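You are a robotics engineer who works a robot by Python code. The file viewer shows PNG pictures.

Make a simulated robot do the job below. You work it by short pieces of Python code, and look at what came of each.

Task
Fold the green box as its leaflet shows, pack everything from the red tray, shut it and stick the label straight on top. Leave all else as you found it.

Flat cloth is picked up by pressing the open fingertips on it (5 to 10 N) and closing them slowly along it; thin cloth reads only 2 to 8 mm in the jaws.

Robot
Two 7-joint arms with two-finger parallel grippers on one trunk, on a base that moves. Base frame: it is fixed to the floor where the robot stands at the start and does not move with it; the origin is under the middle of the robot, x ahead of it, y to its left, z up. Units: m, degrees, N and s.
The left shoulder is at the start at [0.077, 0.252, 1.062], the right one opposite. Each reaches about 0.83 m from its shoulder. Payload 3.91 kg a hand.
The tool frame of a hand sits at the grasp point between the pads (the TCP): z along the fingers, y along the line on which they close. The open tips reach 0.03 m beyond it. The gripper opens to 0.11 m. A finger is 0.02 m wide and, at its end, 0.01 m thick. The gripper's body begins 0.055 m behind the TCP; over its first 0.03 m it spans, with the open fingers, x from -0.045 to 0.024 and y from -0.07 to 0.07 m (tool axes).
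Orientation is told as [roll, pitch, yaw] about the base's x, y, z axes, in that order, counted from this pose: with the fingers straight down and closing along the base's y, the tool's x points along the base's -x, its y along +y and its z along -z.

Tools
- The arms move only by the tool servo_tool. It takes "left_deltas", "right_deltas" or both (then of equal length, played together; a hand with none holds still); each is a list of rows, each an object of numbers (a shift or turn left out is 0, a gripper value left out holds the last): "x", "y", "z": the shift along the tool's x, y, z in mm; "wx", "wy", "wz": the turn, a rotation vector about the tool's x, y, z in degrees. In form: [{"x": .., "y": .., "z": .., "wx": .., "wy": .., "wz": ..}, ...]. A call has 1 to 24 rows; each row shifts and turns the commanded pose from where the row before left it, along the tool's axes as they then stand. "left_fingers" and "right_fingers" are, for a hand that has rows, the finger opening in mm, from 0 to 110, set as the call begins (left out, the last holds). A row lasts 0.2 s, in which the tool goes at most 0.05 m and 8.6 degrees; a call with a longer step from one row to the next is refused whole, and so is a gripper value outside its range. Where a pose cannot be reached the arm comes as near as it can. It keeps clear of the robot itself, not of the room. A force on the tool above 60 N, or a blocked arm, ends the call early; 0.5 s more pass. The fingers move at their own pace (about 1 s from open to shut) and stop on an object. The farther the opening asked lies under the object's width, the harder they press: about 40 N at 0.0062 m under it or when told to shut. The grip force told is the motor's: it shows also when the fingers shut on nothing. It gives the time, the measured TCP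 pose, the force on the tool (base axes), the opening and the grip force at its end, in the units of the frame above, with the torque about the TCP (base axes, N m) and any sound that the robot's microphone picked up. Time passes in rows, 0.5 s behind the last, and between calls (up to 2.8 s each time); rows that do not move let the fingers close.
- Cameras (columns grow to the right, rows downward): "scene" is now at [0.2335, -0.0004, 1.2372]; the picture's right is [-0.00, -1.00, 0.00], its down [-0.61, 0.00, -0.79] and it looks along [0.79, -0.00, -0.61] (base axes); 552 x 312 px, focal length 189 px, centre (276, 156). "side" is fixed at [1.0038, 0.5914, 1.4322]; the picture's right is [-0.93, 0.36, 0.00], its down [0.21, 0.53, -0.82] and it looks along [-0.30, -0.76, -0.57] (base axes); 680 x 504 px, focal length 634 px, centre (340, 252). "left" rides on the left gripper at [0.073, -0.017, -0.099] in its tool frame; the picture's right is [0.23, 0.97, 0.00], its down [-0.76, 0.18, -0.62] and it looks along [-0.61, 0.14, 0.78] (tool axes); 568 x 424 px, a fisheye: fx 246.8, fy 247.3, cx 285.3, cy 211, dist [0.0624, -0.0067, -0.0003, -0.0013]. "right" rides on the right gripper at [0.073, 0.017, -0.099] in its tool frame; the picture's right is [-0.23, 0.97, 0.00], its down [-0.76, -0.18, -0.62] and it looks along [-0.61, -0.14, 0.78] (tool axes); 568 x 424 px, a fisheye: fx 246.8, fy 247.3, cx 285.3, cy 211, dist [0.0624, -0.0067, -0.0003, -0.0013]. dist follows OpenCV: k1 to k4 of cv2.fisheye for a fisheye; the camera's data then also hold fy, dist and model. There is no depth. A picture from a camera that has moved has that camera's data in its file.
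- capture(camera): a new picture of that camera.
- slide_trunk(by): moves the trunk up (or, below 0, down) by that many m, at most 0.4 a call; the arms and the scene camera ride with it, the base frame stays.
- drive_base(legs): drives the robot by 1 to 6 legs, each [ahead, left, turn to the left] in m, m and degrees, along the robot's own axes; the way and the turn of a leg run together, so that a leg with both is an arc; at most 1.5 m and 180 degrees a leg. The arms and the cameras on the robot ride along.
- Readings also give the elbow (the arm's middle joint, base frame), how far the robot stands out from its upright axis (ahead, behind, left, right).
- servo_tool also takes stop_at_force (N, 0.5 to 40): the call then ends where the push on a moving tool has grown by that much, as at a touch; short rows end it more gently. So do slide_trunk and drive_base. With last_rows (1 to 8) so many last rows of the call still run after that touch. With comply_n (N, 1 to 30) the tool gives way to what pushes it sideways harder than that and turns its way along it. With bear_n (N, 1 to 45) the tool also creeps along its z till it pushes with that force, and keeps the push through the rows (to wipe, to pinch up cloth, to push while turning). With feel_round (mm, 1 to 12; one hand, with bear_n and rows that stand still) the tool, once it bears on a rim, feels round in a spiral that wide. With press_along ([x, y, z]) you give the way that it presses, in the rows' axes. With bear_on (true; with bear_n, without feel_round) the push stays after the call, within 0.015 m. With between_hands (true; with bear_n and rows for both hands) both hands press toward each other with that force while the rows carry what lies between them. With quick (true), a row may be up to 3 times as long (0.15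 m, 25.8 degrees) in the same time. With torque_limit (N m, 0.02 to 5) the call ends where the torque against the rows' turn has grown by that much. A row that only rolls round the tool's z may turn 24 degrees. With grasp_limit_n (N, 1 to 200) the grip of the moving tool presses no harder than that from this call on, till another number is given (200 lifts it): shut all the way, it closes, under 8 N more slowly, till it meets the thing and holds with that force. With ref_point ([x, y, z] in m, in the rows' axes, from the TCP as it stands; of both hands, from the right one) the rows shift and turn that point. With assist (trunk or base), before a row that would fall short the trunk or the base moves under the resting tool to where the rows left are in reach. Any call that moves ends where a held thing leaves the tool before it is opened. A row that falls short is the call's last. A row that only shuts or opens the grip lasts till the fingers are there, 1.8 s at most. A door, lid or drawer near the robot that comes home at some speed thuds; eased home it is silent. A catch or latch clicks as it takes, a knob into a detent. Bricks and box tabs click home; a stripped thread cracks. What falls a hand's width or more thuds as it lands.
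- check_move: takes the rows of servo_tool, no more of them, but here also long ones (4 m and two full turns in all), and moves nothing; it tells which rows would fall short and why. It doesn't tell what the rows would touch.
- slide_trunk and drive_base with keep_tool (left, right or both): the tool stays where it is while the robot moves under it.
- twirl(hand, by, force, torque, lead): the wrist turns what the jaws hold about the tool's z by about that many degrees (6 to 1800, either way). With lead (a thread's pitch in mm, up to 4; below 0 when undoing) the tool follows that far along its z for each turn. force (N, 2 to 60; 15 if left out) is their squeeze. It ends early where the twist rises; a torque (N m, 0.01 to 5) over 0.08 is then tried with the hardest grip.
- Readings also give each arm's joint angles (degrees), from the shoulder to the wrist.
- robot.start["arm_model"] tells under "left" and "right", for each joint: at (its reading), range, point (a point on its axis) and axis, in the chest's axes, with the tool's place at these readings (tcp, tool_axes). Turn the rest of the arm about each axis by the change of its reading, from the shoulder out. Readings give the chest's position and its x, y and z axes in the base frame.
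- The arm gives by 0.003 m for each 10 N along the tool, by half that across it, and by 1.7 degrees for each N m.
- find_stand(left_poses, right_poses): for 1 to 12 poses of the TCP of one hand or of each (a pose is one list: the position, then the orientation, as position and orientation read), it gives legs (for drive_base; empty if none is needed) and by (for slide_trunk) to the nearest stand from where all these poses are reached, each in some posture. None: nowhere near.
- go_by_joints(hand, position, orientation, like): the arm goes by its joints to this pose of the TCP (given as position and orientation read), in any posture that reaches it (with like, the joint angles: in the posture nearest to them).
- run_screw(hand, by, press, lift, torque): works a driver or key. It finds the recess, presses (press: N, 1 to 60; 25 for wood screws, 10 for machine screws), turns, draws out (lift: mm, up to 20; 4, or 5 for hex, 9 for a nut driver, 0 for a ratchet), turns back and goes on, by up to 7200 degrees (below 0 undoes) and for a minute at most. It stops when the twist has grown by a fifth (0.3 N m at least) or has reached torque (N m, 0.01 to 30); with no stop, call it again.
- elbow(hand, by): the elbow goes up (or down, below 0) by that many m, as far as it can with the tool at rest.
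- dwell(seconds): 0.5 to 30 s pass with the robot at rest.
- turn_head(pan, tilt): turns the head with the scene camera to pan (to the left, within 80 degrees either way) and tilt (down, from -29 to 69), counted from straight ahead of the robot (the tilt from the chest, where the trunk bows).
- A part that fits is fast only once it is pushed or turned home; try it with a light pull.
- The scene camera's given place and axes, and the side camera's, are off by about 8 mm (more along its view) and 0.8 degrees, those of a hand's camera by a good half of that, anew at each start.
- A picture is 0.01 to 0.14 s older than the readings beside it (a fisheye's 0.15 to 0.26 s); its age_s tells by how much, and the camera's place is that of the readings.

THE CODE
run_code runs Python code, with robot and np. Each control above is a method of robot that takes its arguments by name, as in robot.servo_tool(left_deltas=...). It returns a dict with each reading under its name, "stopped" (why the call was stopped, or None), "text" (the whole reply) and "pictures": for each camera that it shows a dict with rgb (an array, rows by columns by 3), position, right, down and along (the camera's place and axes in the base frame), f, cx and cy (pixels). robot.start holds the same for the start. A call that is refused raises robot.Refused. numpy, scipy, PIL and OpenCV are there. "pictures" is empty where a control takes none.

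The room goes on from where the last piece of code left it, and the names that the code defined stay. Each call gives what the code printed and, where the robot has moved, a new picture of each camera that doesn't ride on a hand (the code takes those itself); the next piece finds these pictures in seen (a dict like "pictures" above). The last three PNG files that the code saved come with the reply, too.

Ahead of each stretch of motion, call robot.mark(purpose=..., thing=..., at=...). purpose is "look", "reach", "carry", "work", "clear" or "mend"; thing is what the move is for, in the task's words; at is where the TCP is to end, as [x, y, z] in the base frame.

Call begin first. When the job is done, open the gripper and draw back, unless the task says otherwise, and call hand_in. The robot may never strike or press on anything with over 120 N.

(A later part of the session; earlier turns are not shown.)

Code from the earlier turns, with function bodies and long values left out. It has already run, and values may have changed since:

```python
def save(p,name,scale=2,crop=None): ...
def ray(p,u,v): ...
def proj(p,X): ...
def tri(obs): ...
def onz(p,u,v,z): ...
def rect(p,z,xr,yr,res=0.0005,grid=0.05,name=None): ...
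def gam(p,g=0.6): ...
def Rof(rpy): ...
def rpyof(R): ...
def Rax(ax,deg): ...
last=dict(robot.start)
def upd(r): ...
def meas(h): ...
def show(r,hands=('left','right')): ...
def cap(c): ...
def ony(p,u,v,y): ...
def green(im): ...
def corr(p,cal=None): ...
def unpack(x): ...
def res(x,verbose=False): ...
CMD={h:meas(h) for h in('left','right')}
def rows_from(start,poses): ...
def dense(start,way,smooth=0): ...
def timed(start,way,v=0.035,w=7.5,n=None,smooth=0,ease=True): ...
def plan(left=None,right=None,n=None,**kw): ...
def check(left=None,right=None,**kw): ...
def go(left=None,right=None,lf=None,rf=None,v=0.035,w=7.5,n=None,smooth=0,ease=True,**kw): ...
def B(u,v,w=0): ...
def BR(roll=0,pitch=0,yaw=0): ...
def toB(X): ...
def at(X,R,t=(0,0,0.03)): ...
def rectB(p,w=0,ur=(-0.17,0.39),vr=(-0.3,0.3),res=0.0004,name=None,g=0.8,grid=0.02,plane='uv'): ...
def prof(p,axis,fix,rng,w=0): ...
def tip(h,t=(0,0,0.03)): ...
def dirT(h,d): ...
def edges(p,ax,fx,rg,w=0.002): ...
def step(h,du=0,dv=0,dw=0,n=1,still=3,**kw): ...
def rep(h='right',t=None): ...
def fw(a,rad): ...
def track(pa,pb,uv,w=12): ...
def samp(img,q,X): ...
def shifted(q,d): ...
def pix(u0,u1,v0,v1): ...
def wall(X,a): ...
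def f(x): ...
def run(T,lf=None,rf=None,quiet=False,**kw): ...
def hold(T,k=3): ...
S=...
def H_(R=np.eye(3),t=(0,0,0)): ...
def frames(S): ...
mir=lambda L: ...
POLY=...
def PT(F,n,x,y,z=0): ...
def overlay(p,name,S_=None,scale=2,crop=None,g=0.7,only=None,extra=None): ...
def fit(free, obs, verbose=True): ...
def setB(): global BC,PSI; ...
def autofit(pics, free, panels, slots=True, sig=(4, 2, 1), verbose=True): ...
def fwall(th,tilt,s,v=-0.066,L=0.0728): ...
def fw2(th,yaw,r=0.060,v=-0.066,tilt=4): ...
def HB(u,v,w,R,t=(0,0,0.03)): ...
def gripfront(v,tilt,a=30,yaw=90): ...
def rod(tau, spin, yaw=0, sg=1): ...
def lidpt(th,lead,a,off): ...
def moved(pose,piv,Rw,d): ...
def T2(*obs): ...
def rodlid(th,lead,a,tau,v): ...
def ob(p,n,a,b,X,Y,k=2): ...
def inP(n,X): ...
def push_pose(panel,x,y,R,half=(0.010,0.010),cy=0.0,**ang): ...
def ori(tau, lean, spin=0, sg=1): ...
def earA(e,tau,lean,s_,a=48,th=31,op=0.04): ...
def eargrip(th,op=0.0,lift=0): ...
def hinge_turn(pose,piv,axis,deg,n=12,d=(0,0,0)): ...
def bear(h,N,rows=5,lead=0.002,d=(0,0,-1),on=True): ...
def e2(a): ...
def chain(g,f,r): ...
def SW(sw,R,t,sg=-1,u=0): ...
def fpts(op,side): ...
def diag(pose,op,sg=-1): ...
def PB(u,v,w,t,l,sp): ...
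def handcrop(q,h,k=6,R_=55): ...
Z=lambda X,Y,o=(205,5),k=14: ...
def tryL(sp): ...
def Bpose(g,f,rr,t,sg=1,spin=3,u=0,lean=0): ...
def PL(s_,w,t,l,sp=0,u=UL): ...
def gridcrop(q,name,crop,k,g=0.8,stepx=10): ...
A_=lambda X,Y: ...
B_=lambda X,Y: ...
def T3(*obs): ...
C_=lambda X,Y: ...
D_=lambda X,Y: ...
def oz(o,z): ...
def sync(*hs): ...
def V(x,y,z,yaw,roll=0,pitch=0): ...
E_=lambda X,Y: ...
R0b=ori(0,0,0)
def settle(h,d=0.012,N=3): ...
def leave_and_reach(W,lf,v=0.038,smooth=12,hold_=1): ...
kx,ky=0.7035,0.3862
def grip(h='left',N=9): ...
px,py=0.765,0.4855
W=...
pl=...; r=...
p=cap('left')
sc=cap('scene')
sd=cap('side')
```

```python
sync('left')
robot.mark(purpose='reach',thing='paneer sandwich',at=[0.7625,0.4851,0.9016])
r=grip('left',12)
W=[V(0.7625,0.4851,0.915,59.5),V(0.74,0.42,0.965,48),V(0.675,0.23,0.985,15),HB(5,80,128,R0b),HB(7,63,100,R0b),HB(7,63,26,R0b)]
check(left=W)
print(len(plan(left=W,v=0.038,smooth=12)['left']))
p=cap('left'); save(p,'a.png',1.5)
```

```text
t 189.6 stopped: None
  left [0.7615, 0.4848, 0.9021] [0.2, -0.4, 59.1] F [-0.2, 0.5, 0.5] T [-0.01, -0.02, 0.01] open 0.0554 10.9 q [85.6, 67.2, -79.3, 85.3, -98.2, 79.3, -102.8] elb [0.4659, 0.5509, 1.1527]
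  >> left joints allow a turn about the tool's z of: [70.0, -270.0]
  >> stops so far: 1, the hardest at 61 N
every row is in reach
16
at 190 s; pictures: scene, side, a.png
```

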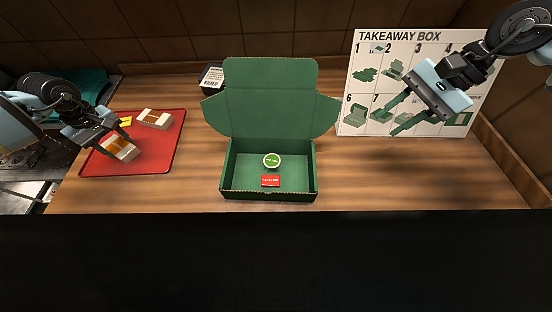

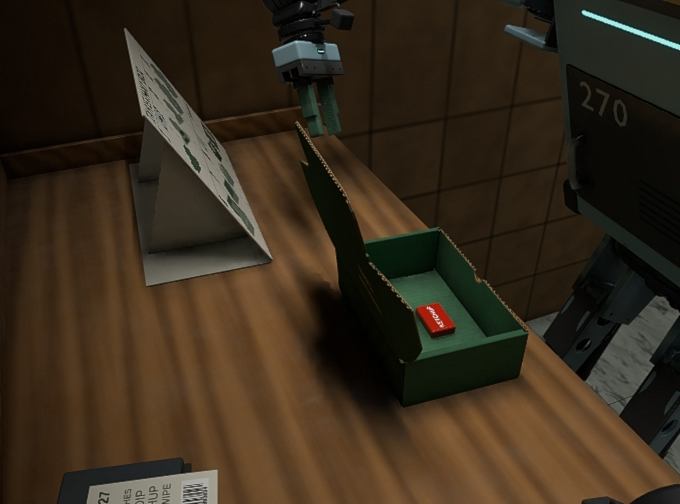

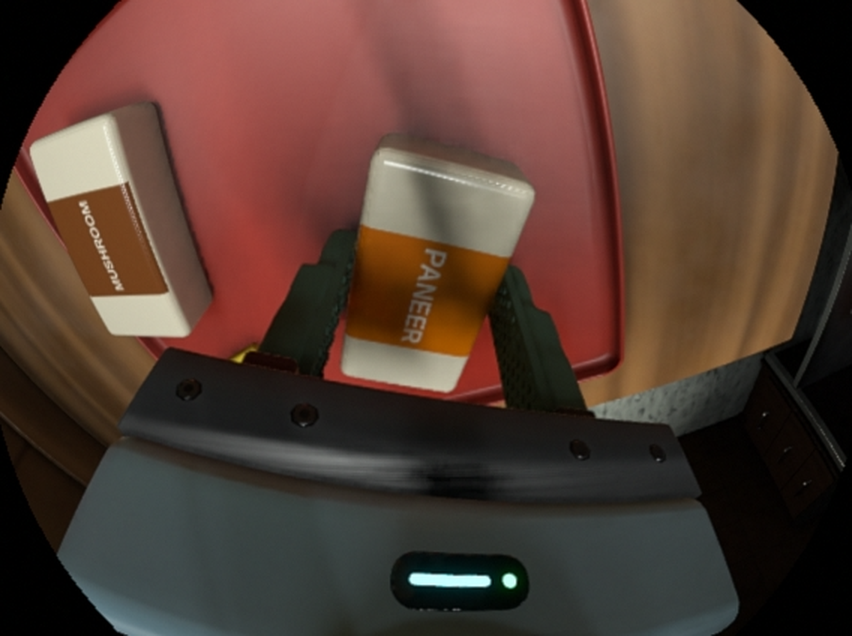

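```python
robot.mark(purpose='carry',thing='paneer sandwich',at=list(np.round(W[-1][0],3)))
r=go(left=W,v=0.038,smooth=12)
if not r['stopped'] and np.linalg.norm(r['left_contact_force'])<4:
    r=settle('left',d=0.015,N=3)
print(toB(tip('left',(0,0,0.03)))*1000)
p=cap('left'); save(p,'a.png',1.5)
```

```text
err left [-3.1  0.4  0. ] [-0.2 -0.2 -0.3]
t 193.1 stopped: None
  left [0.6779, 0.0759, 0.907] [-0.2, -0.2, -2.8] F [0.8, -1.2, -1.2] T [0.04, 0.0, -0.02] open 0.0555 10.9 q [89.8, 27.3, -88.8, 110.7, -108.0, 88.7, -99.3] elb [0.6145, 0.3783, 1.111]
  >> left joints allow a turn about the tool's z of: [70.0, -280.0]
  >> stops so far: 1, the hardest at 61 N
  err left [-2.3  0.9  9.1] [-0.2 -0.1 -0. ]
t 194.4 stopped: stopped in row 4 (left hand): the force on the tool changed by as much as was asked; the commanded pose now lies on the row's line, as far along as the tool got
  left [0.6787, 0.0764, 0.9011] [-0.2, -0.1, -2.5] F [-0.1, 0.6, -1.0] T [0.04, -0.02, -0.01] open 0.0555 10.9 q [89.3, 27.2, -89.2, 110.1, -108.6, 88.2, -99.6] elb [0.6135, 0.376, 1.108]
  >> left joints allow a turn about the tool's z of: [70.0, -280.0]
  >> stops so far: 1, the hardest at 61 N
  >> stopped in row 4 (left hand): the force on the tool changed by as much as was asked; the commanded pose now lies on the row's line, as far along as the tool got
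[ 1279.9147 63801.5862 19249.    ]
at 194 s; pictures: scene, side, a.png
```

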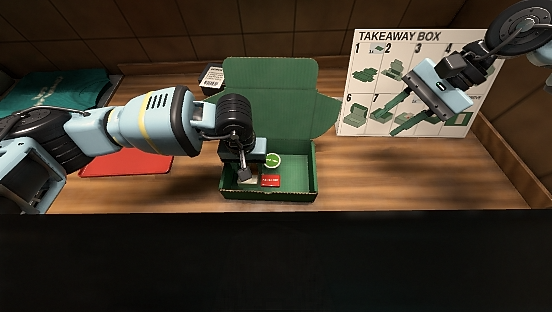

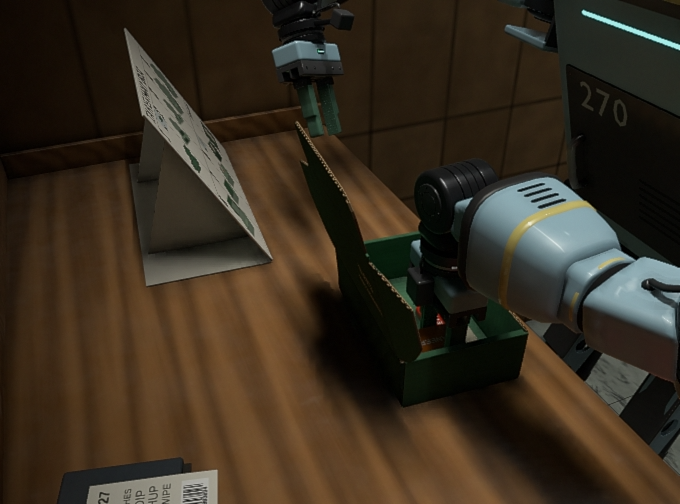

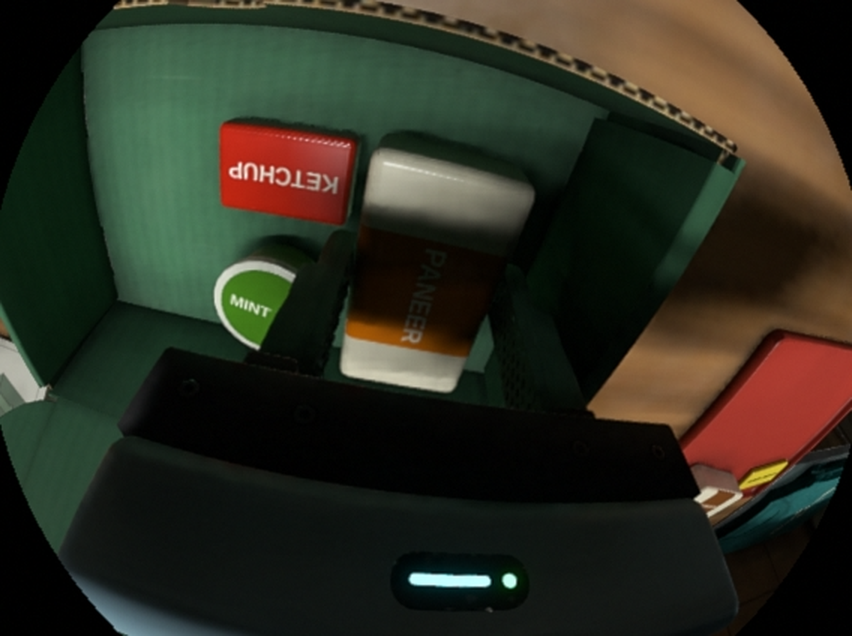

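```python
W=[HB(5,63,105,R0b),V(0.68,0.22,0.975,15),V(0.80,0.38,0.965,55),V(0.883,0.417,0.915,71)]
rc=check(left=W)
if 'every row' in rc['text']:
    robot.mark(purpose='reach',thing='mushroom sandwich',at=list(np.round(W[-1][0],3)))
    T=plan(left=W,v=0.038,smooth=12); T['left']=[CMD['left']]*2+T['left']+[T['left'][-1]]
    r=run(T,lf=63)
    p=cap('left'); save(p,'a.png',1.5)
```

```text
every row is in reach
  err left [ 0.7 -1.7  1.7] [-0.1 -0.1 -0.2]
t 198.4 stopped: None
  left [0.8837, 0.4153, 0.9467] [-0.1, 0.1, 70.8] F [-1.0, 1.5, -0.9] T [-0.04, -0.07, 0.0] open 0.0626 0.1 q [95.2, 43.0, -77.7, 56.9, -99.7, 87.4, -96.1] elb [0.5784, 0.457, 1.1546]
  >> left joints allow a turn about the tool's z of: [70.0, -270.0]
  >> stops so far: 1, the hardest at 61 N
at 198 s; pictures: scene, side, a.png
```

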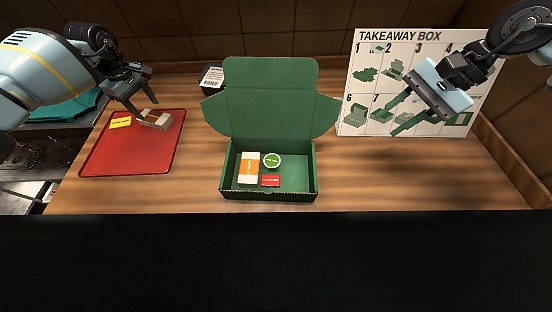

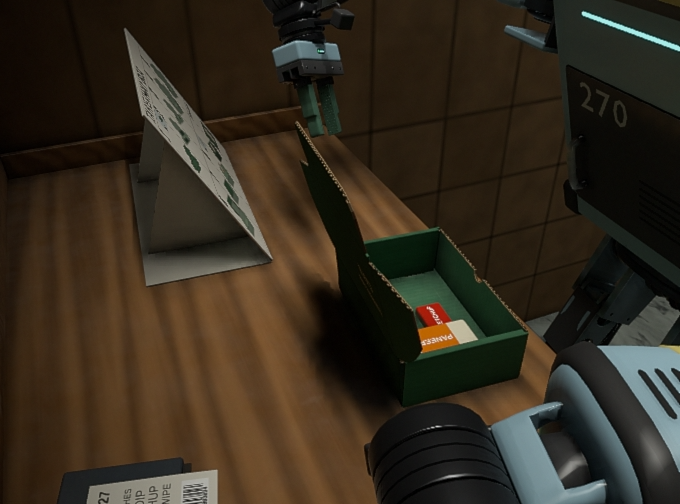

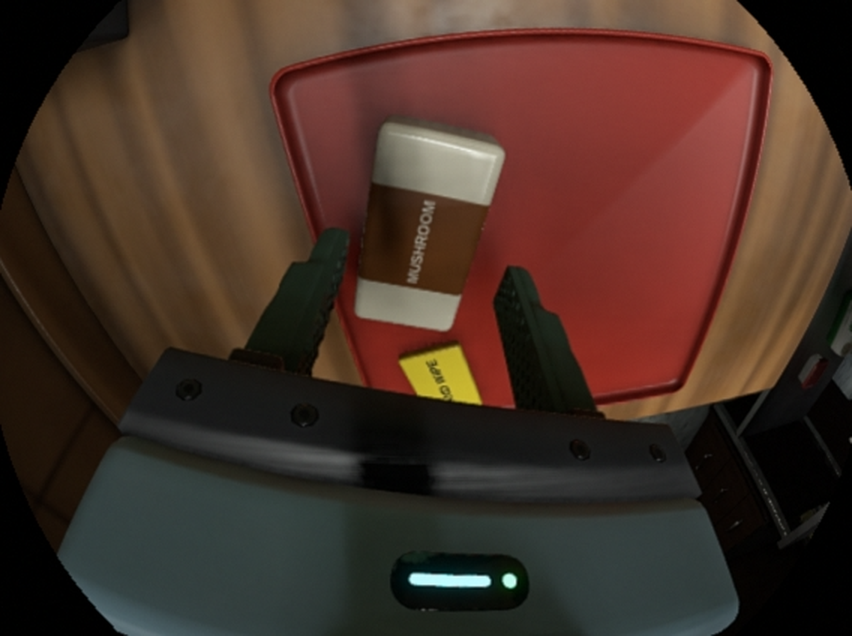

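```python
cs=np.array([(383,122),(503,150),(451,331),(354,315)])/1.5
X=np.array([oz((p,u,v),0.886) for u,v in cs]); print(X.round(4), X.mean(0))
print(np.degrees(np.arctan2(*(X[3]-X[0])[[1,0]])),np.degrees(np.arctan2(*(X[2]-X[1])[[1,0]])))
for u,v in [(400,357),(459,343)]: print(oz((p,u/1.5,v/1.5),0.861))
for u,v in [(273,85),(300,200),(335,300),(362,383)]: print('rim',oz((p,u/1.5,v/1.5),0.865))
```

```text
[[0.8959 0.3626 0.886 ]
 [0.8473 0.3791 0.886 ]
 [0.8763 0.4755 0.886 ]
 [0.928  0.4588 0.886 ]] [0.8869 0.419  0.886 ]
71.56064627734557 73.27971447431985
[0.9128 0.5161 0.861 ]
[0.8718 0.5074 0.861 ]
rim [0.947  0.3384 0.865 ]
rim [0.9477 0.3976 0.865 ]
rim [0.9441 0.4619 0.865 ]
rim [0.9436 0.5356 0.865 ]
at 198 s; pictures: none, as the robot has not moved
```

```python
W=[V(0.8855,0.4188,0.900,72),V(0.8855,0.4188,0.869,72)]
rc=check(left=W)
if 'every row' in rc['text']:
    robot.mark(purpose='reach',thing='mushroom sandwich',at=list(np.round(W[-1][0],3)))
    T=plan(left=W,v=0.016,smooth=0); T['left']=[T['left'][0]]+T['left']
    r=run(T,lf=72)
    if not r['stopped'] and np.linalg.norm(r['left_contact_force'])<4:
        r=grip('left',12)
    p=cap('left'); save(p,'a.png',1.5)
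    W=[V(0.8855,0.4188,0.912,72),V(0.80,0.375,0.965,55),V(0.675,0.23,0.985,15),HB(0,60,130,R0b),HB(7,-50,125,R0b),HB(9,-63,100,R0b),HB(9,-63,23,R0b)]
    check(left=W)
```

```text
every row is in reach
  err left [ 1.1 -1.4  1.6] [-0.2 -0.  -0.3]
t 199.5 stopped: None
  left [0.8866, 0.4174, 0.9006] [-0.1, 0.2, 71.7] F [-1.9, 0.0, 0.4] T [-0.01, -0.02, -0.01] open 0.0715 0.2 q [91.5, 40.5, -78.3, 51.9, -100.4, 82.6, -97.6] elb [0.5842, 0.4446, 1.1314]
  >> left joints allow a turn about the tool's z of: [70.0, -270.0]
  >> stops so far: 1, the hardest at 61 N
t 200.8 stopped: None
  left [0.8864, 0.4174, 0.9007] [-0.1, 0.1, 71.6] F [-0.4, -0.8, -0.2] T [0.0, -0.04, 0.04] open 0.0557 8.1 q [91.5, 40.5, -78.3, 52.0, -100.4, 82.6, -97.5] elb [0.5842, 0.4446, 1.1314]
  >> left joints allow a turn about the tool's z of: [70.0, -270.0]
  >> stops so far: 1, the hardest at 61 N
every row is in reach
at 201 s; pictures: scene, side, a.png
```

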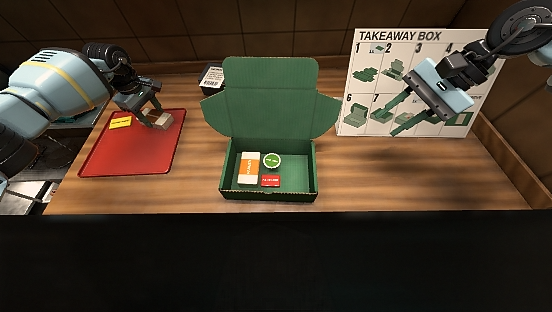

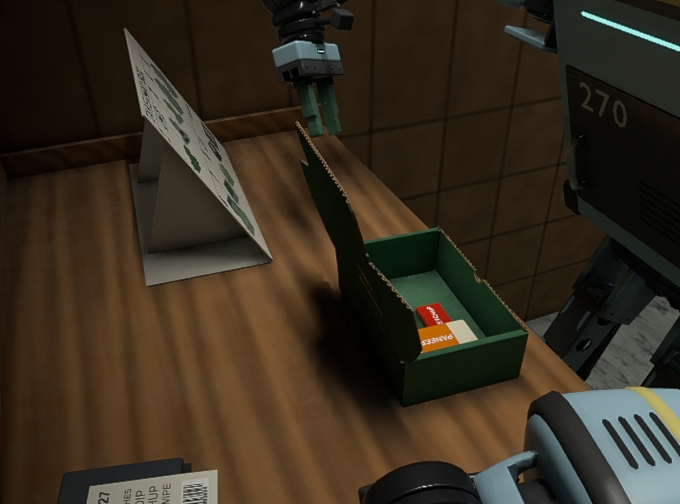

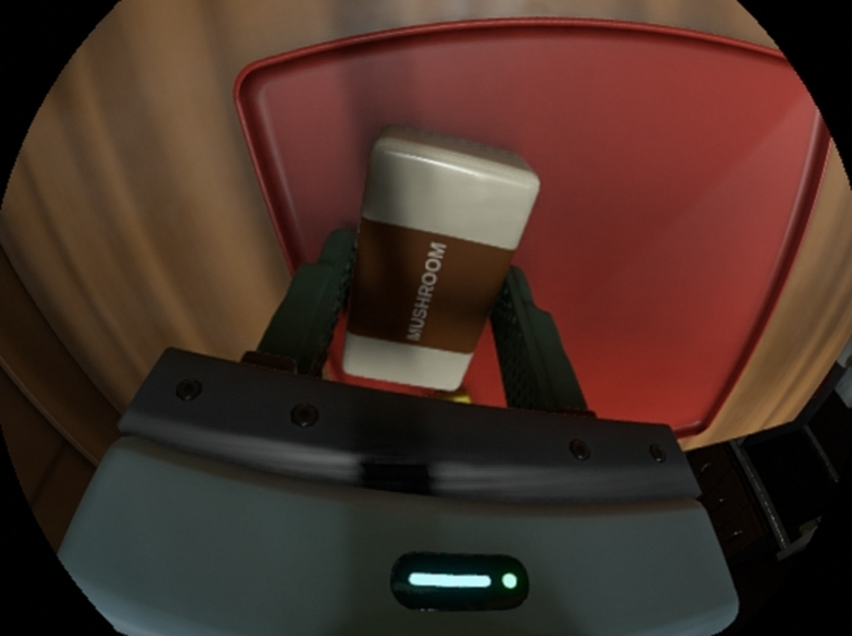

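```python
robot.mark(purpose='carry',thing='mushroom sandwich',at=list(np.round(W[-1][0],3)))
r=go(left=W,v=0.038,smooth=12)
if not r['stopped'] and np.linalg.norm(r['left_contact_force'])<4:
    r=settle('left',d=0.012,N=3)
print(toB(meas('left')[0]))
p=cap('left'); save(p,'a.png',1.5)
```

```text
err left [ 0.3 -0.4 -1.1] [ 0.2 -0.2 -0.2]
t 205.2 stopped: None
  left [0.6779, -0.0509, 0.9029] [0.2, -0.2, -2.7] F [0.3, -0.2, -1.2] T [0.01, -0.03, 0.02] open 0.0556 7.9 q [91.0, 5.5, -91.1, 93.3, -107.3, 88.5, -94.4] elb [0.6397, 0.2524, 1.1087]
  >> left joints allow a turn about the tool's z of: [80.0, -280.0]
  >> stops so far: 1, the hardest at 61 N
  err left [ 0.  -1.5  7. ] [ 0.1 -0.2 -0.2]
t 206.3 stopped: stopped in row 3 (left hand): the force on the tool changed by as much as was asked; the commanded pose now lies on the row's line, as far along as the tool got
  left [0.6776, -0.052, 0.899] [0.1, -0.2, -2.7] F [-0.3, 0.0, 0.4] T [-0.03, 0.0, 0.01] open 0.0556 8.3 q [90.7, 5.5, -91.3, 93.1, -107.6, 88.1, -94.5] elb [0.6399, 0.2545, 1.1106]
  >> left joints allow a turn about the tool's z of: [80.0, -280.0]
  >> stops so far: 1, the hardest at 61 N
  >> stopped in row 3 (left hand): the force on the tool changed by as much as was asked; the commanded pose now lies on the row's line, as far along as the tool got
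[ 0.0091 -0.0645  0.048 ]
at 206 s; pictures: scene, side, a.png
```

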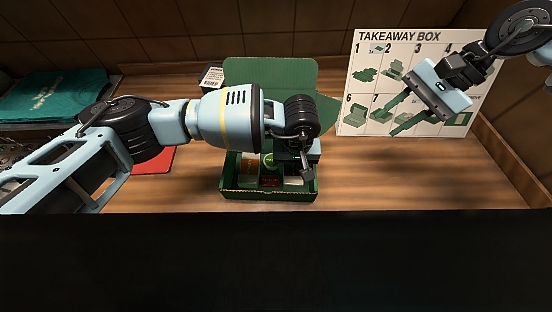

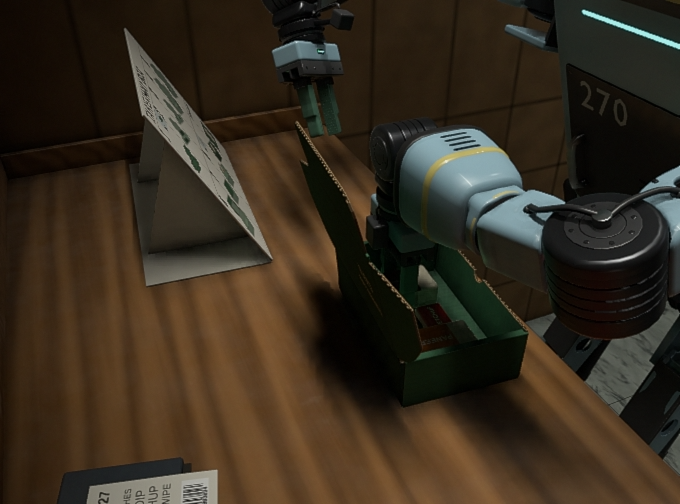

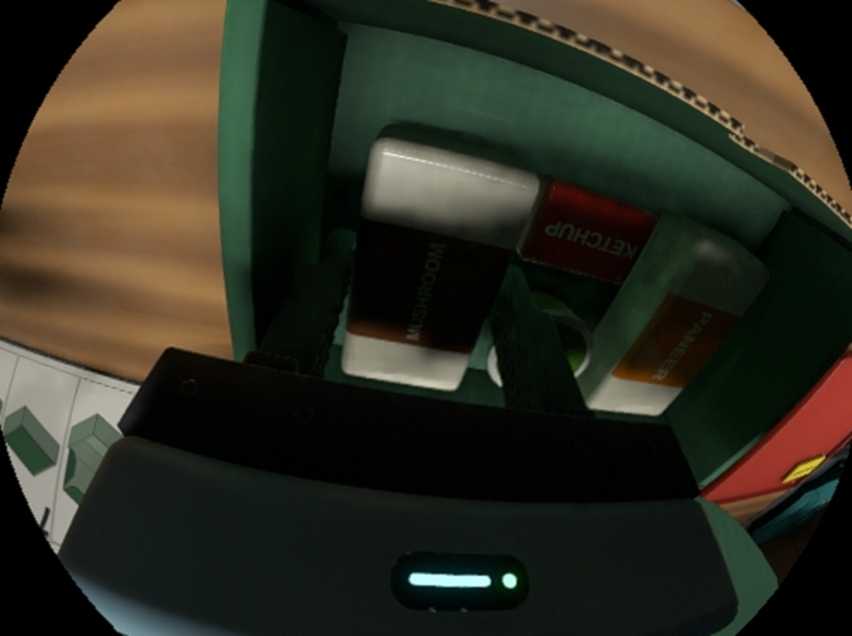

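```python
W=[HB(9,-63,108,R0b),HB(0,60,125,R0b),V(0.68,0.23,0.975,20),V(0.80,0.44,0.965,72),V(0.884,0.5455,0.95,102)]
rc=check(left=W)
print(last['text'][-900:])
for pit in (0,5,10):
    Rq=Rof([0,0,102])@Rax([0,1,0],pit)
    print(pit,Rq[:,2].round(2)); check(left=W[:-1]+[at(np.array([0.884,0.5455,0.90]),Rq),at(np.array([0.884,0.5455,0.855]),Rq)])
    Rq=Rof([0,0,102])@Rax([0,1,0],-pit)
    print(-pit,Rq[:,2].round(2)); check(left=W[:-1]+[at(np.array([0.884,0.5455,0.90]),Rq),at(np.array([0.884,0.5455,0.855]),Rq)])
```

```text
every row is in reach
, 88.1, -94.5]
left_elbow: [0.6399, 0.2545, 1.1106]
right_position: [0.7098, -0.2655, 1.0548]
right_orientation: [18.5, 24.7, -44.7]
right_contact_force: [1.1, -0.4, 0.2]
right_ft_torque: [-0.05, -0.01, -0.01]
right_opening: 0.0401
right_finger_force: 0.2
right_joint angles: [122.3, 66.5, -105.7, 109.9, -59.5, 68.7, -94.7]
right_elbow: [0.4769, -0.5475, 1.2407]
left joints allow a turn about the tool's z of: [80.0, -280.0]
trunk travel left (down, up): [-0.465, 0.049]
robot x, y, heading: [0.2789, -0.0012, -0.2]
stands out: [0.496, 0.28, 0.32, 0.618]
chest position: [0.3005, 0.0001, 1.2145]
chest axes: [[0.9505, 0.0, -0.3108], [0.0, 1.0, 0.0], [0.3108, 0.0, 0.9505]]
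head pan, tilt: [0.0, 57.9]
stops so far: 1, the hardest at 61 N
stopped in row 3 (left hand): the force on the tool changed by as much as was asked; the commanded pose now lies on the row's line, as far along as the tool got
0 [ 0.  0. -1.]
left hand would fall short: row 6 (row 6: the arm is stretched; short by 0.033 m and 0.0 degrees; the last pose is in reach with the trunk moved by -0.05 m; with assist the robot looks for a place from which the rows are in reach)
0 [ 0.  0. -1.]
left hand would fall short: row 6 (row 6: the arm is stretched; short by 0.033 m and 0.0 degrees; the last pose is in reach with the trunk moved by -0.05 m; with assist the robot looks for a place from which the rows are in reach)
5 [ 0.02 -0.09 -1.  ]
left hand would fall short: row 5, 6 (row 5: the arm is stretched; short by 0.005 m and 1.0 degrees; the last pose is in reach with the trunk moved by -0.05 m; with assist the robot looks for a place from which the rows are in reach)
-5 [-0.02  0.09 -1.  ]
left hand would fall short: row 6 (row 6: the arm is stretched; short by 0.006 m and 0.0 degrees; the last pose is in reach with the trunk moved by -0.15 m; with assist the robot looks for a place from which the rows are in reach)
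10 [ 0.04 -0.17 -0.98]
left hand would fall short: row 5, 6 (row 5: the arm is stretched; short by 0.012 m and 2.0 degrees; the last pose is in reach with the trunk moved by -0.05 m; with assist the robot looks for a place from which the rows are in reach)
-10 [-0.04  0.17 -0.98]
every row is in reach
at 206 s; pictures: scene, side
```

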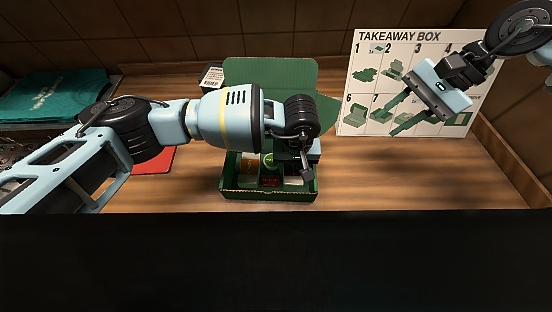

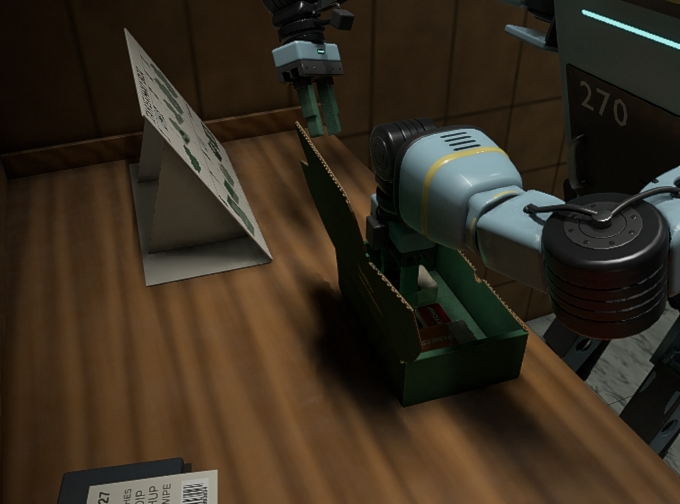

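```python
Rw=Rof([0,0,102])@Rax([0,1,0],-11)
W=[HB(9,-63,108,R0b),HB(0,60,125,R0b),V(0.68,0.23,0.975,20),at(np.array([0.80,0.44,0.955]),Rof([0,0,72])@Rax([0,1,0],-8)),at(np.array([0.884,0.5455,0.890]),Rw)]
rc=check(left=W)
if 'every row' in rc['text']:
    robot.mark(purpose='reach',thing='hand wipe',at=list(np.round(W[-1][0],3)))
    T=plan(left=W,v=0.038,smooth=12); print(len(T['left'])); T['left']=[CMD['left']]*2+T['left']+[T['left'][-1]]
    r=run(T,lf=62)
    p=cap('left'); save(p,'a.png',1.5)
```

```text
every row is in reach
22
  err left [-1.1 -0.8  1.6] [-0.  -0.1 -0.2]
  err left [-0.4  1.8  0.9] [ 0.  -0.1  0.2]
t 212.5 stopped: None
  left [0.8848, 0.5417, 0.9203] [-0.1, -11.0, 102.2] F [-1.0, 0.1, -0.9] T [0.03, 0.0, -0.02] open 0.0618 0.0 q [95.0, 37.3, -78.6, 29.1, -109.2, 83.3, -85.1] elb [0.5974, 0.4293, 1.153]
  >> left joints allow a turn about the tool's z of: [80.0, -260.0]
  >> stops so far: 1, the hardest at 61 N
at 212 s; pictures: scene, side, a.png
```

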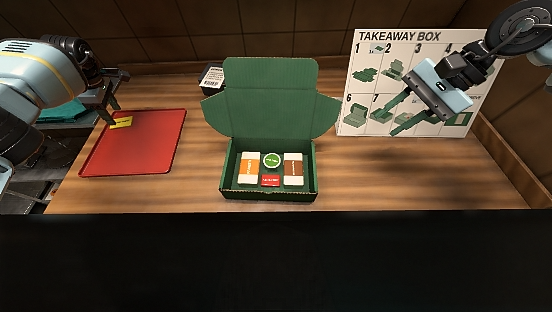

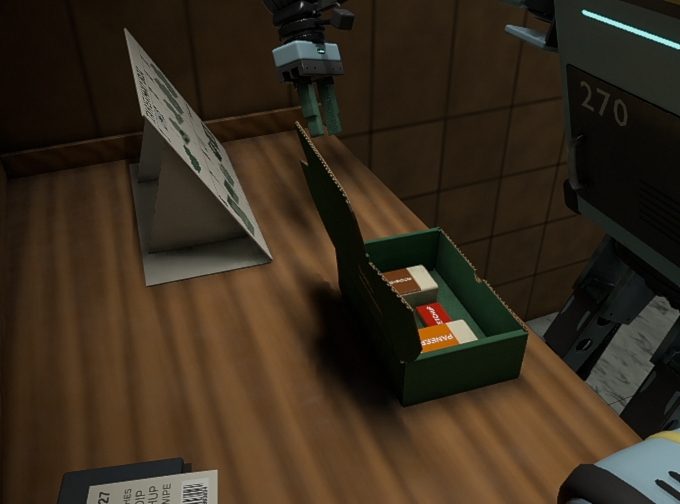

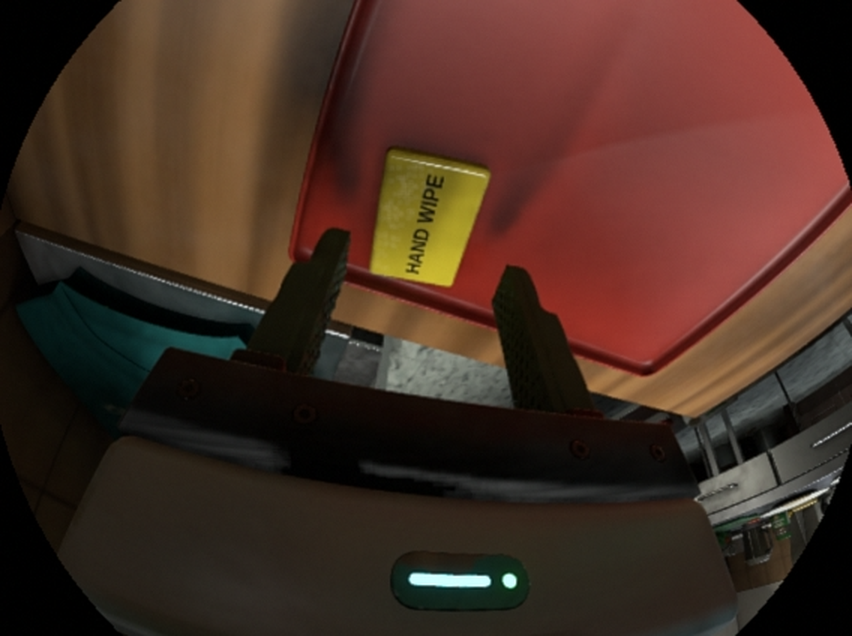

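```python
cs=np.array([(387,152),(492,172),(452,288),(369,273)])/1.5
X=np.array([oz((p,u,v),0.861) for u,v in cs]); print(X.round(4), X.mean(0))
print(np.degrees(np.arctan2(*(X[3]-X[0])[[1,0]])),np.degrees(np.arctan2(*(X[2]-X[1])[[1,0]])), np.linalg.norm(X[0]-X[1]),np.linalg.norm(X[2]-X[3]))
for u,v in [(355,0),(315,140),(290,250),(400,298),(500,328)]: print('rim',oz((p,u/1.5,v/1.5),0.865))
gridcrop(p,'a.png',(200,70,370,220),6)
```

```text
[[0.9145 0.5232 0.861 ]
 [0.8727 0.5119 0.861 ]
 [0.8562 0.5783 0.861 ]
 [0.899  0.5887 0.861 ]] [0.8856 0.5505 0.861 ]
103.33858862636113 104.00137611195976 0.04331060280413185 0.04408194573713228
rim [0.9459 0.4734 0.865 ]
rim [0.9428 0.5279 0.865 ]
rim [0.9406 0.5883 0.865 ]
rim [0.8789 0.5943 0.865 ]
rim [0.8185 0.5899 0.865 ]
at 212 s; pictures: a.png
```

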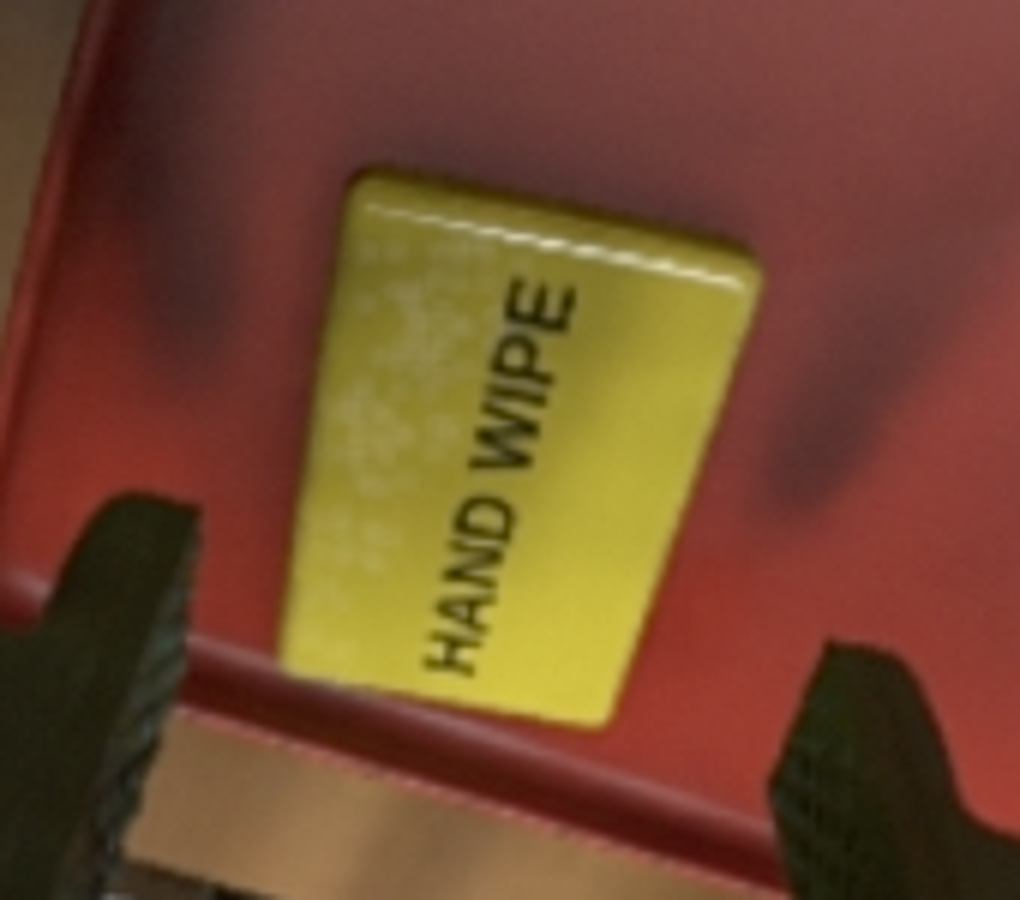

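```python
Rw=Rof([0,0,103.5])@Rax([0,1,0],-11)
W=[at(np.array([0.8853,0.548,0.862]),Rw)]
rc=check(left=W+[at(np.array([0.8853,0.548,0.853]),Rw)])
if 'every row' in rc['text']:
    robot.mark(purpose='reach',thing='hand wipe',at=list(np.round(W[-1][0]-[0,0,0.005],3)))
    r=go(left=W,v=0.014,lf=57)
    if not r['stopped'] and np.linalg.norm(r['left_contact_force'])<4:
        r=settle('left',d=0.009,N=3)
    pp,RR=meas('left'); print(pp+RR@[0,0,0.03])
    p=cap('left'); save(p,'a.png',1.5)
```

```text
every row is in reach
  err left [ 0.8 -0.   0.6] [-0.   0.   0.1]
t 214.1 stopped: None
  left [0.8874, 0.5424, 0.892] [0.0, -11.0, 103.6] F [-0.5, 0.7, 0.3] T [0.0, -0.01, 0.02] open 0.0587 0.0 q [94.3, 27.9, -78.3, 9.4, -108.2, 78.1, -93.2] elb [0.6188, 0.3845, 1.1415]
  >> left joints allow a turn about the tool's z of: [80.0, -260.0]
  >> stops so far: 1, the hardest at 61 N
  err left [-1.9 -0.2  3. ] [-0.1  0.1  0. ]
t 215.6 stopped: stopped in row 3 (left hand): the force on the tool changed by as much as was asked; the commanded pose now lies on the row's line, as far along as the tool got
  left [0.8847, 0.5422, 0.8854] [0.1, -10.9, 103.5] F [-0.3, 0.4, 0.8] T [-0.02, 0.0, -0.01] open 0.0608 0.0 q [93.5, 29.1, -79.6, 12.1, -106.9, 77.7, -91.8] elb [0.6158, 0.3896, 1.1362]
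  >> left joints allow a turn about the tool's z of: [80.0, -260.0]
  >> stops so far: 1, the hardest at 61 N
  >> stopped in row 3 (left hand): the force on the tool changed by as much as was asked; the commanded pose now lies on the row's line, as far along as the tool got
[0.8833 0.5477 0.8559]
at 216 s; pictures: scene, side, a.png
```

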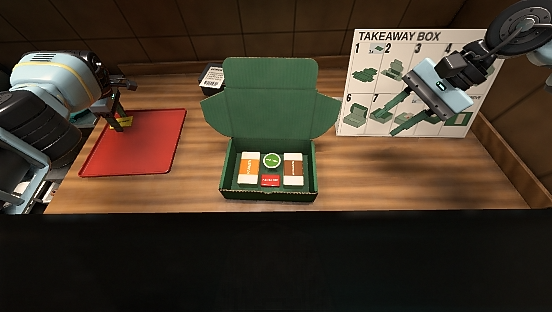

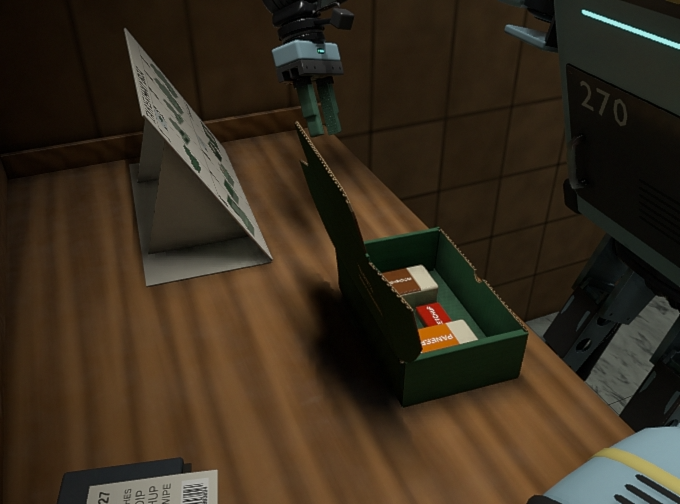

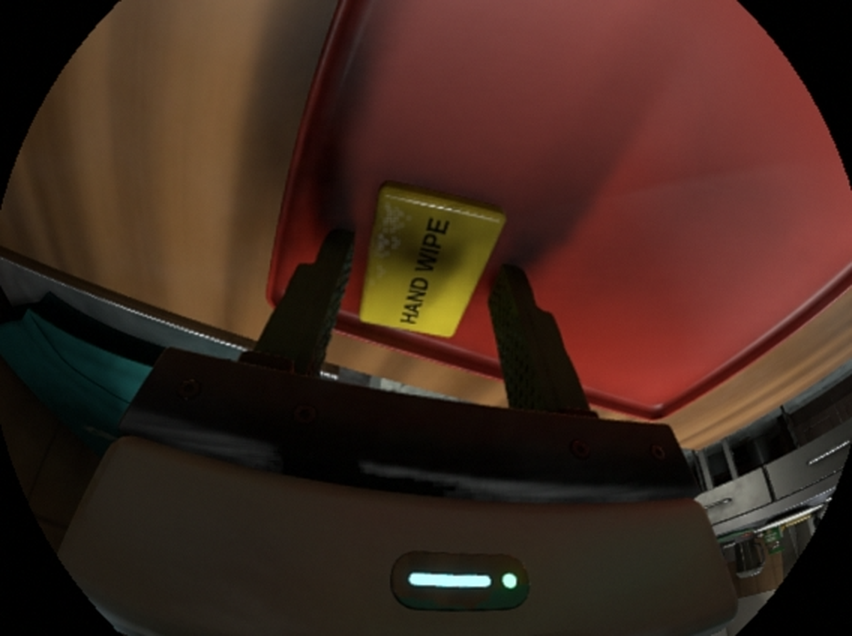

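```python
r=grip('left',12)
p=cap('left'); save(p,'a.png',1.5)
Rl=R0b@Rax([0,1,0],-11)
W=[at(np.array([0.882,0.545,0.895]),Rw),at(np.array([0.80,0.44,0.95]),Rof([0,0,72])@Rax([0,1,0],-11)),at(np.array([0.68,0.23,0.965]),Rof([0,0,18])@Rax([0,1,0],-11)),HB(5,80,108,Rl),HB(7,62,85,Rl),HB(7,62,41,Rl)]
check(left=W)
```

```text
t 217.2 stopped: None
  left [0.8847, 0.5423, 0.8854] [0.0, -10.9, 103.5] F [0.0, 0.2, 0.6] T [0.0, 0.01, -0.01] open 0.0443 10.7 q [93.5, 29.1, -79.6, 12.1, -107.0, 77.7, -91.7] elb [0.6173, 0.3851, 1.1387]
  >> left joints allow a turn about the tool's z of: [80.0, -260.0]
  >> stops so far: 1, the hardest at 61 N
every row is in reach
at 217 s; pictures: scene, side, a.png
```

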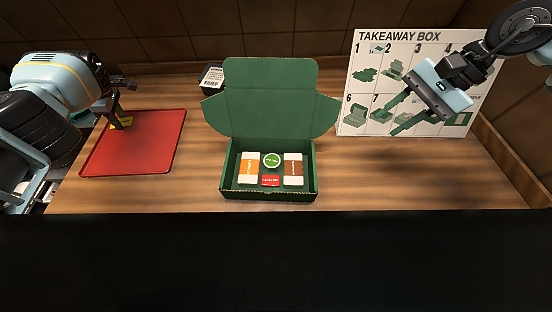

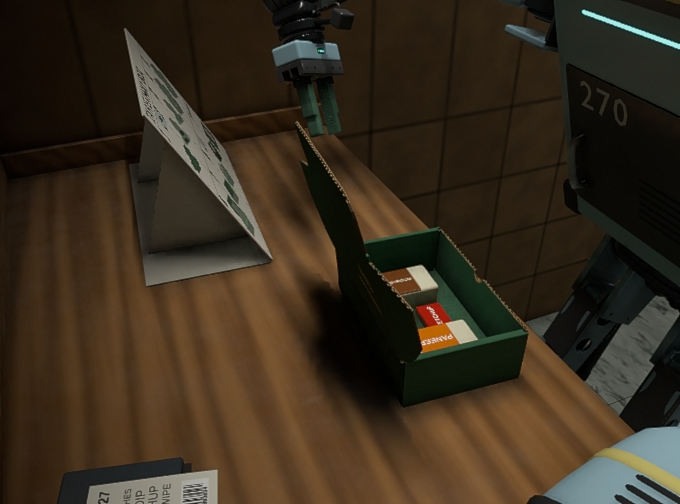

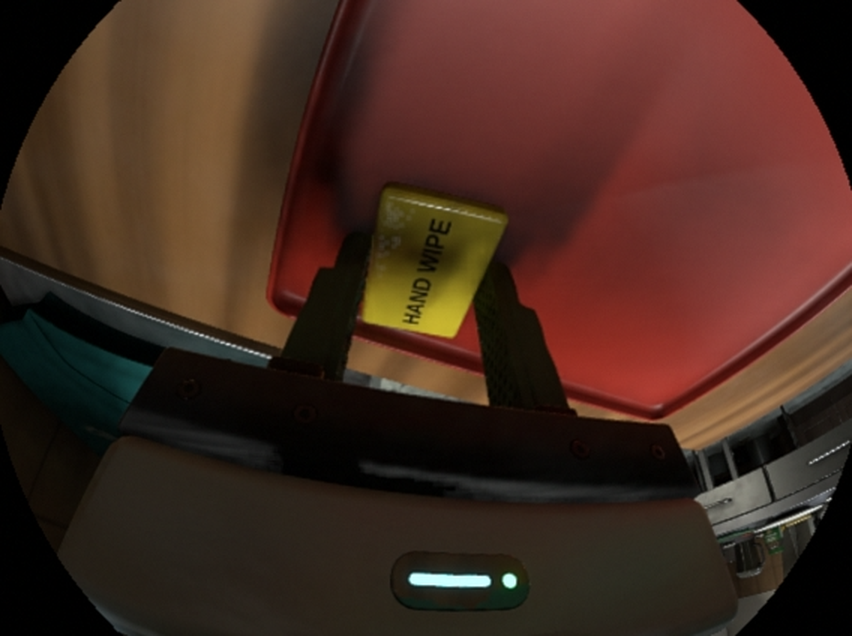

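```python
W[-1]=HB(7,62,43,Rl)
robot.mark(purpose='carry',thing='hand wipe',at=list(np.round(W[-1][0],3)))
r=go(left=W,v=0.038,smooth=12)
if not r['stopped'] and np.linalg.norm(r['left_contact_force'])<4:
    r=settle('left',d=0.012,N=3)
pp,RR=meas('left'); print(toB(pp+RR@[0,0,0.03]))
p=cap('left'); save(p,'a.png',1.5)
```

```text
err left [-0.7 -1.8 -0.2] [-0.2 -0.1  0.1]
t 221.4 stopped: None
  left [0.6745, 0.073, 0.9232] [-0.2, -11.1, -2.3] F [0.0, 0.3, -0.1] T [0.0, -0.01, -0.01] open 0.0443 11.3 q [90.1, 28.2, -89.7, 118.7, -118.7, 89.9, -92.0] elb [0.6108, 0.3812, 1.1129]
  >> left joints allow a turn about the tool's z of: [90.0, -280.0]
  >> stops so far: 1, the hardest at 61 N
  err left [-0.8  0.6  6.4] [-0.2 -0.1  0.2]
t 222.7 stopped: stopped in row 4 (left hand): the force on the tool changed by as much as was asked; the commanded pose now lies on the row's line, as far along as the tool got
  left [0.6744, 0.0754, 0.9178] [-0.2, -11.1, -2.2] F [0.0, -0.5, 0.0] T [0.0, 0.03, -0.05] open 0.0443 11.3 q [89.7, 28.3, -90.1, 118.4, -119.4, 89.4, -92.0] elb [0.6105, 0.3834, 1.1139]
  >> left joints allow a turn about the tool's z of: [90.0, -280.0]
  >> stops so far: 1, the hardest at 61 N
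  >> stopped in row 4 (left hand): the force on the tool changed by as much as was asked; the commanded pose now lies on the row's line, as far along as the tool got
[0.0062 0.0625 0.0374]
at 223 s; pictures: scene, side, a.png
```

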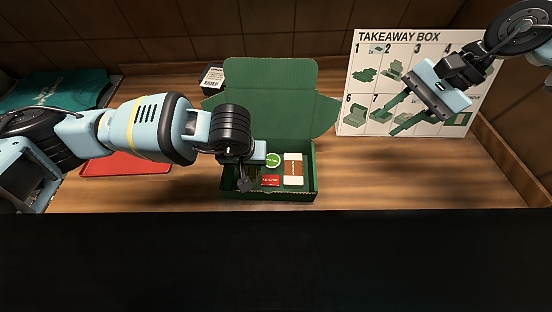

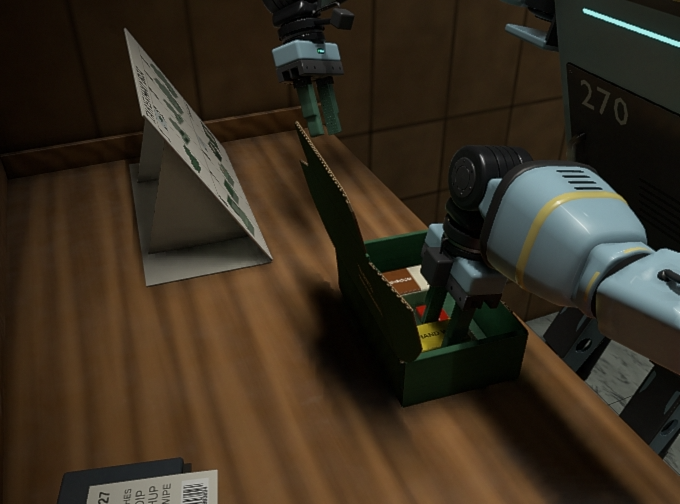

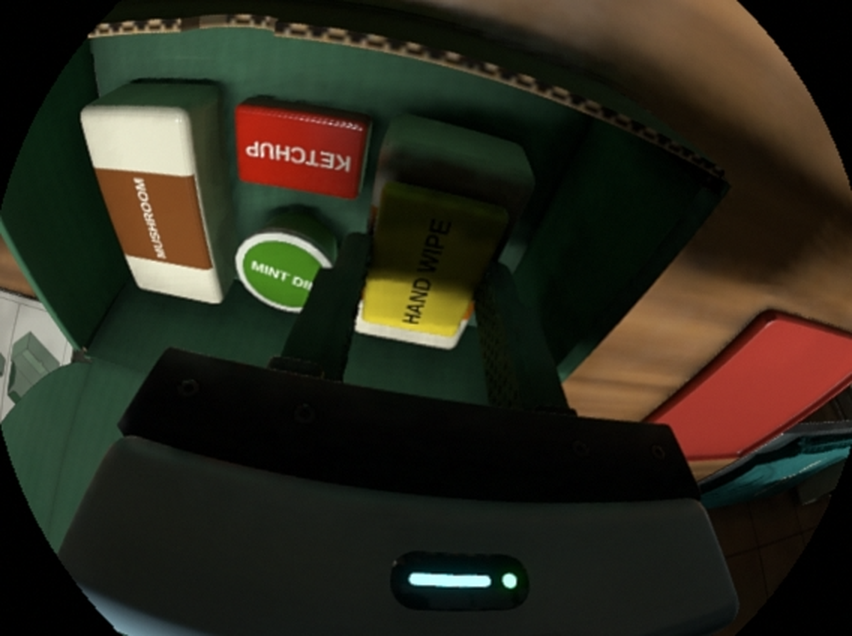

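```python
print(S); print({k:np.round(np.array(v),4).tolist() for k,v in POLY.items() if k in ('lid','tuck') or 'flap' in k or 'fl' in k or 'd' in k})
print(list(POLY))
sc=cap('scene'); sd=cap('side')
overlay(sc,'a.png',S,4,(170,30,380,220)); overlay(sd,'b.png',S,2.5,(250,90,560,430))
```

```text
{'x': np.float64(0.6712769921753229), 'y': np.float64(0.012874333253927927), 'psi': np.float64(-2.4703475954731253), 'z': 0.8512, 'roll': 0, 'pitch': 0, 'front': np.float64(88.54529649712036), 'back': 86, 'lid': -15, 'tuck': 0, 'flapL': np.float64(12.989285036884905), 'flapR': np.float64(0.9215148292918919), 'eFL': 90, 'eFR': 90, 'eBL': 90, 'eBR': 90, 'outL': 90, 'outR': np.float64(90.4130001626586), 'topL': 90, 'topR': 90, 'inL': 90, 'inR': 90}
{'lid': [[-108.7, 0.0], [-108.7, 149.0], [108.7, 149.0], [108.7, 0.0]], 'tuck': [[-104.6, 0.0], [-104.6, 48.0], [-99.0, 61.0], [-86.0, 66.5], [86.0, 66.5], [99.0, 61.0], [104.6, 48.0], [104.6, 0.0]], 'flapR': [[-2.0, 0.0], [-6.0, 12.0], [-14.0, 26.0], [-28.0, 40.0], [-46.0, 53.0], [-66.0, 64.3], [-121.0, 64.3], [-143.0, 0.0]], 'flapL': [[2.0, 0.0], [6.0, 12.0], [14.0, 26.0], [28.0, 40.0], [46.0, 53.0], [66.0, 64.3], [121.0, 64.3], [143.0, 0.0]]}
['base', 'front', 'back', 'lid', 'tuck', 'flapR', 'flapL', 'eBR', 'eBL', 'eFL', 'eFR', 'outL', 'topL', 'inL', 'outR', 'topR', 'inR']
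at 223 s; pictures: a.png, b.png
```

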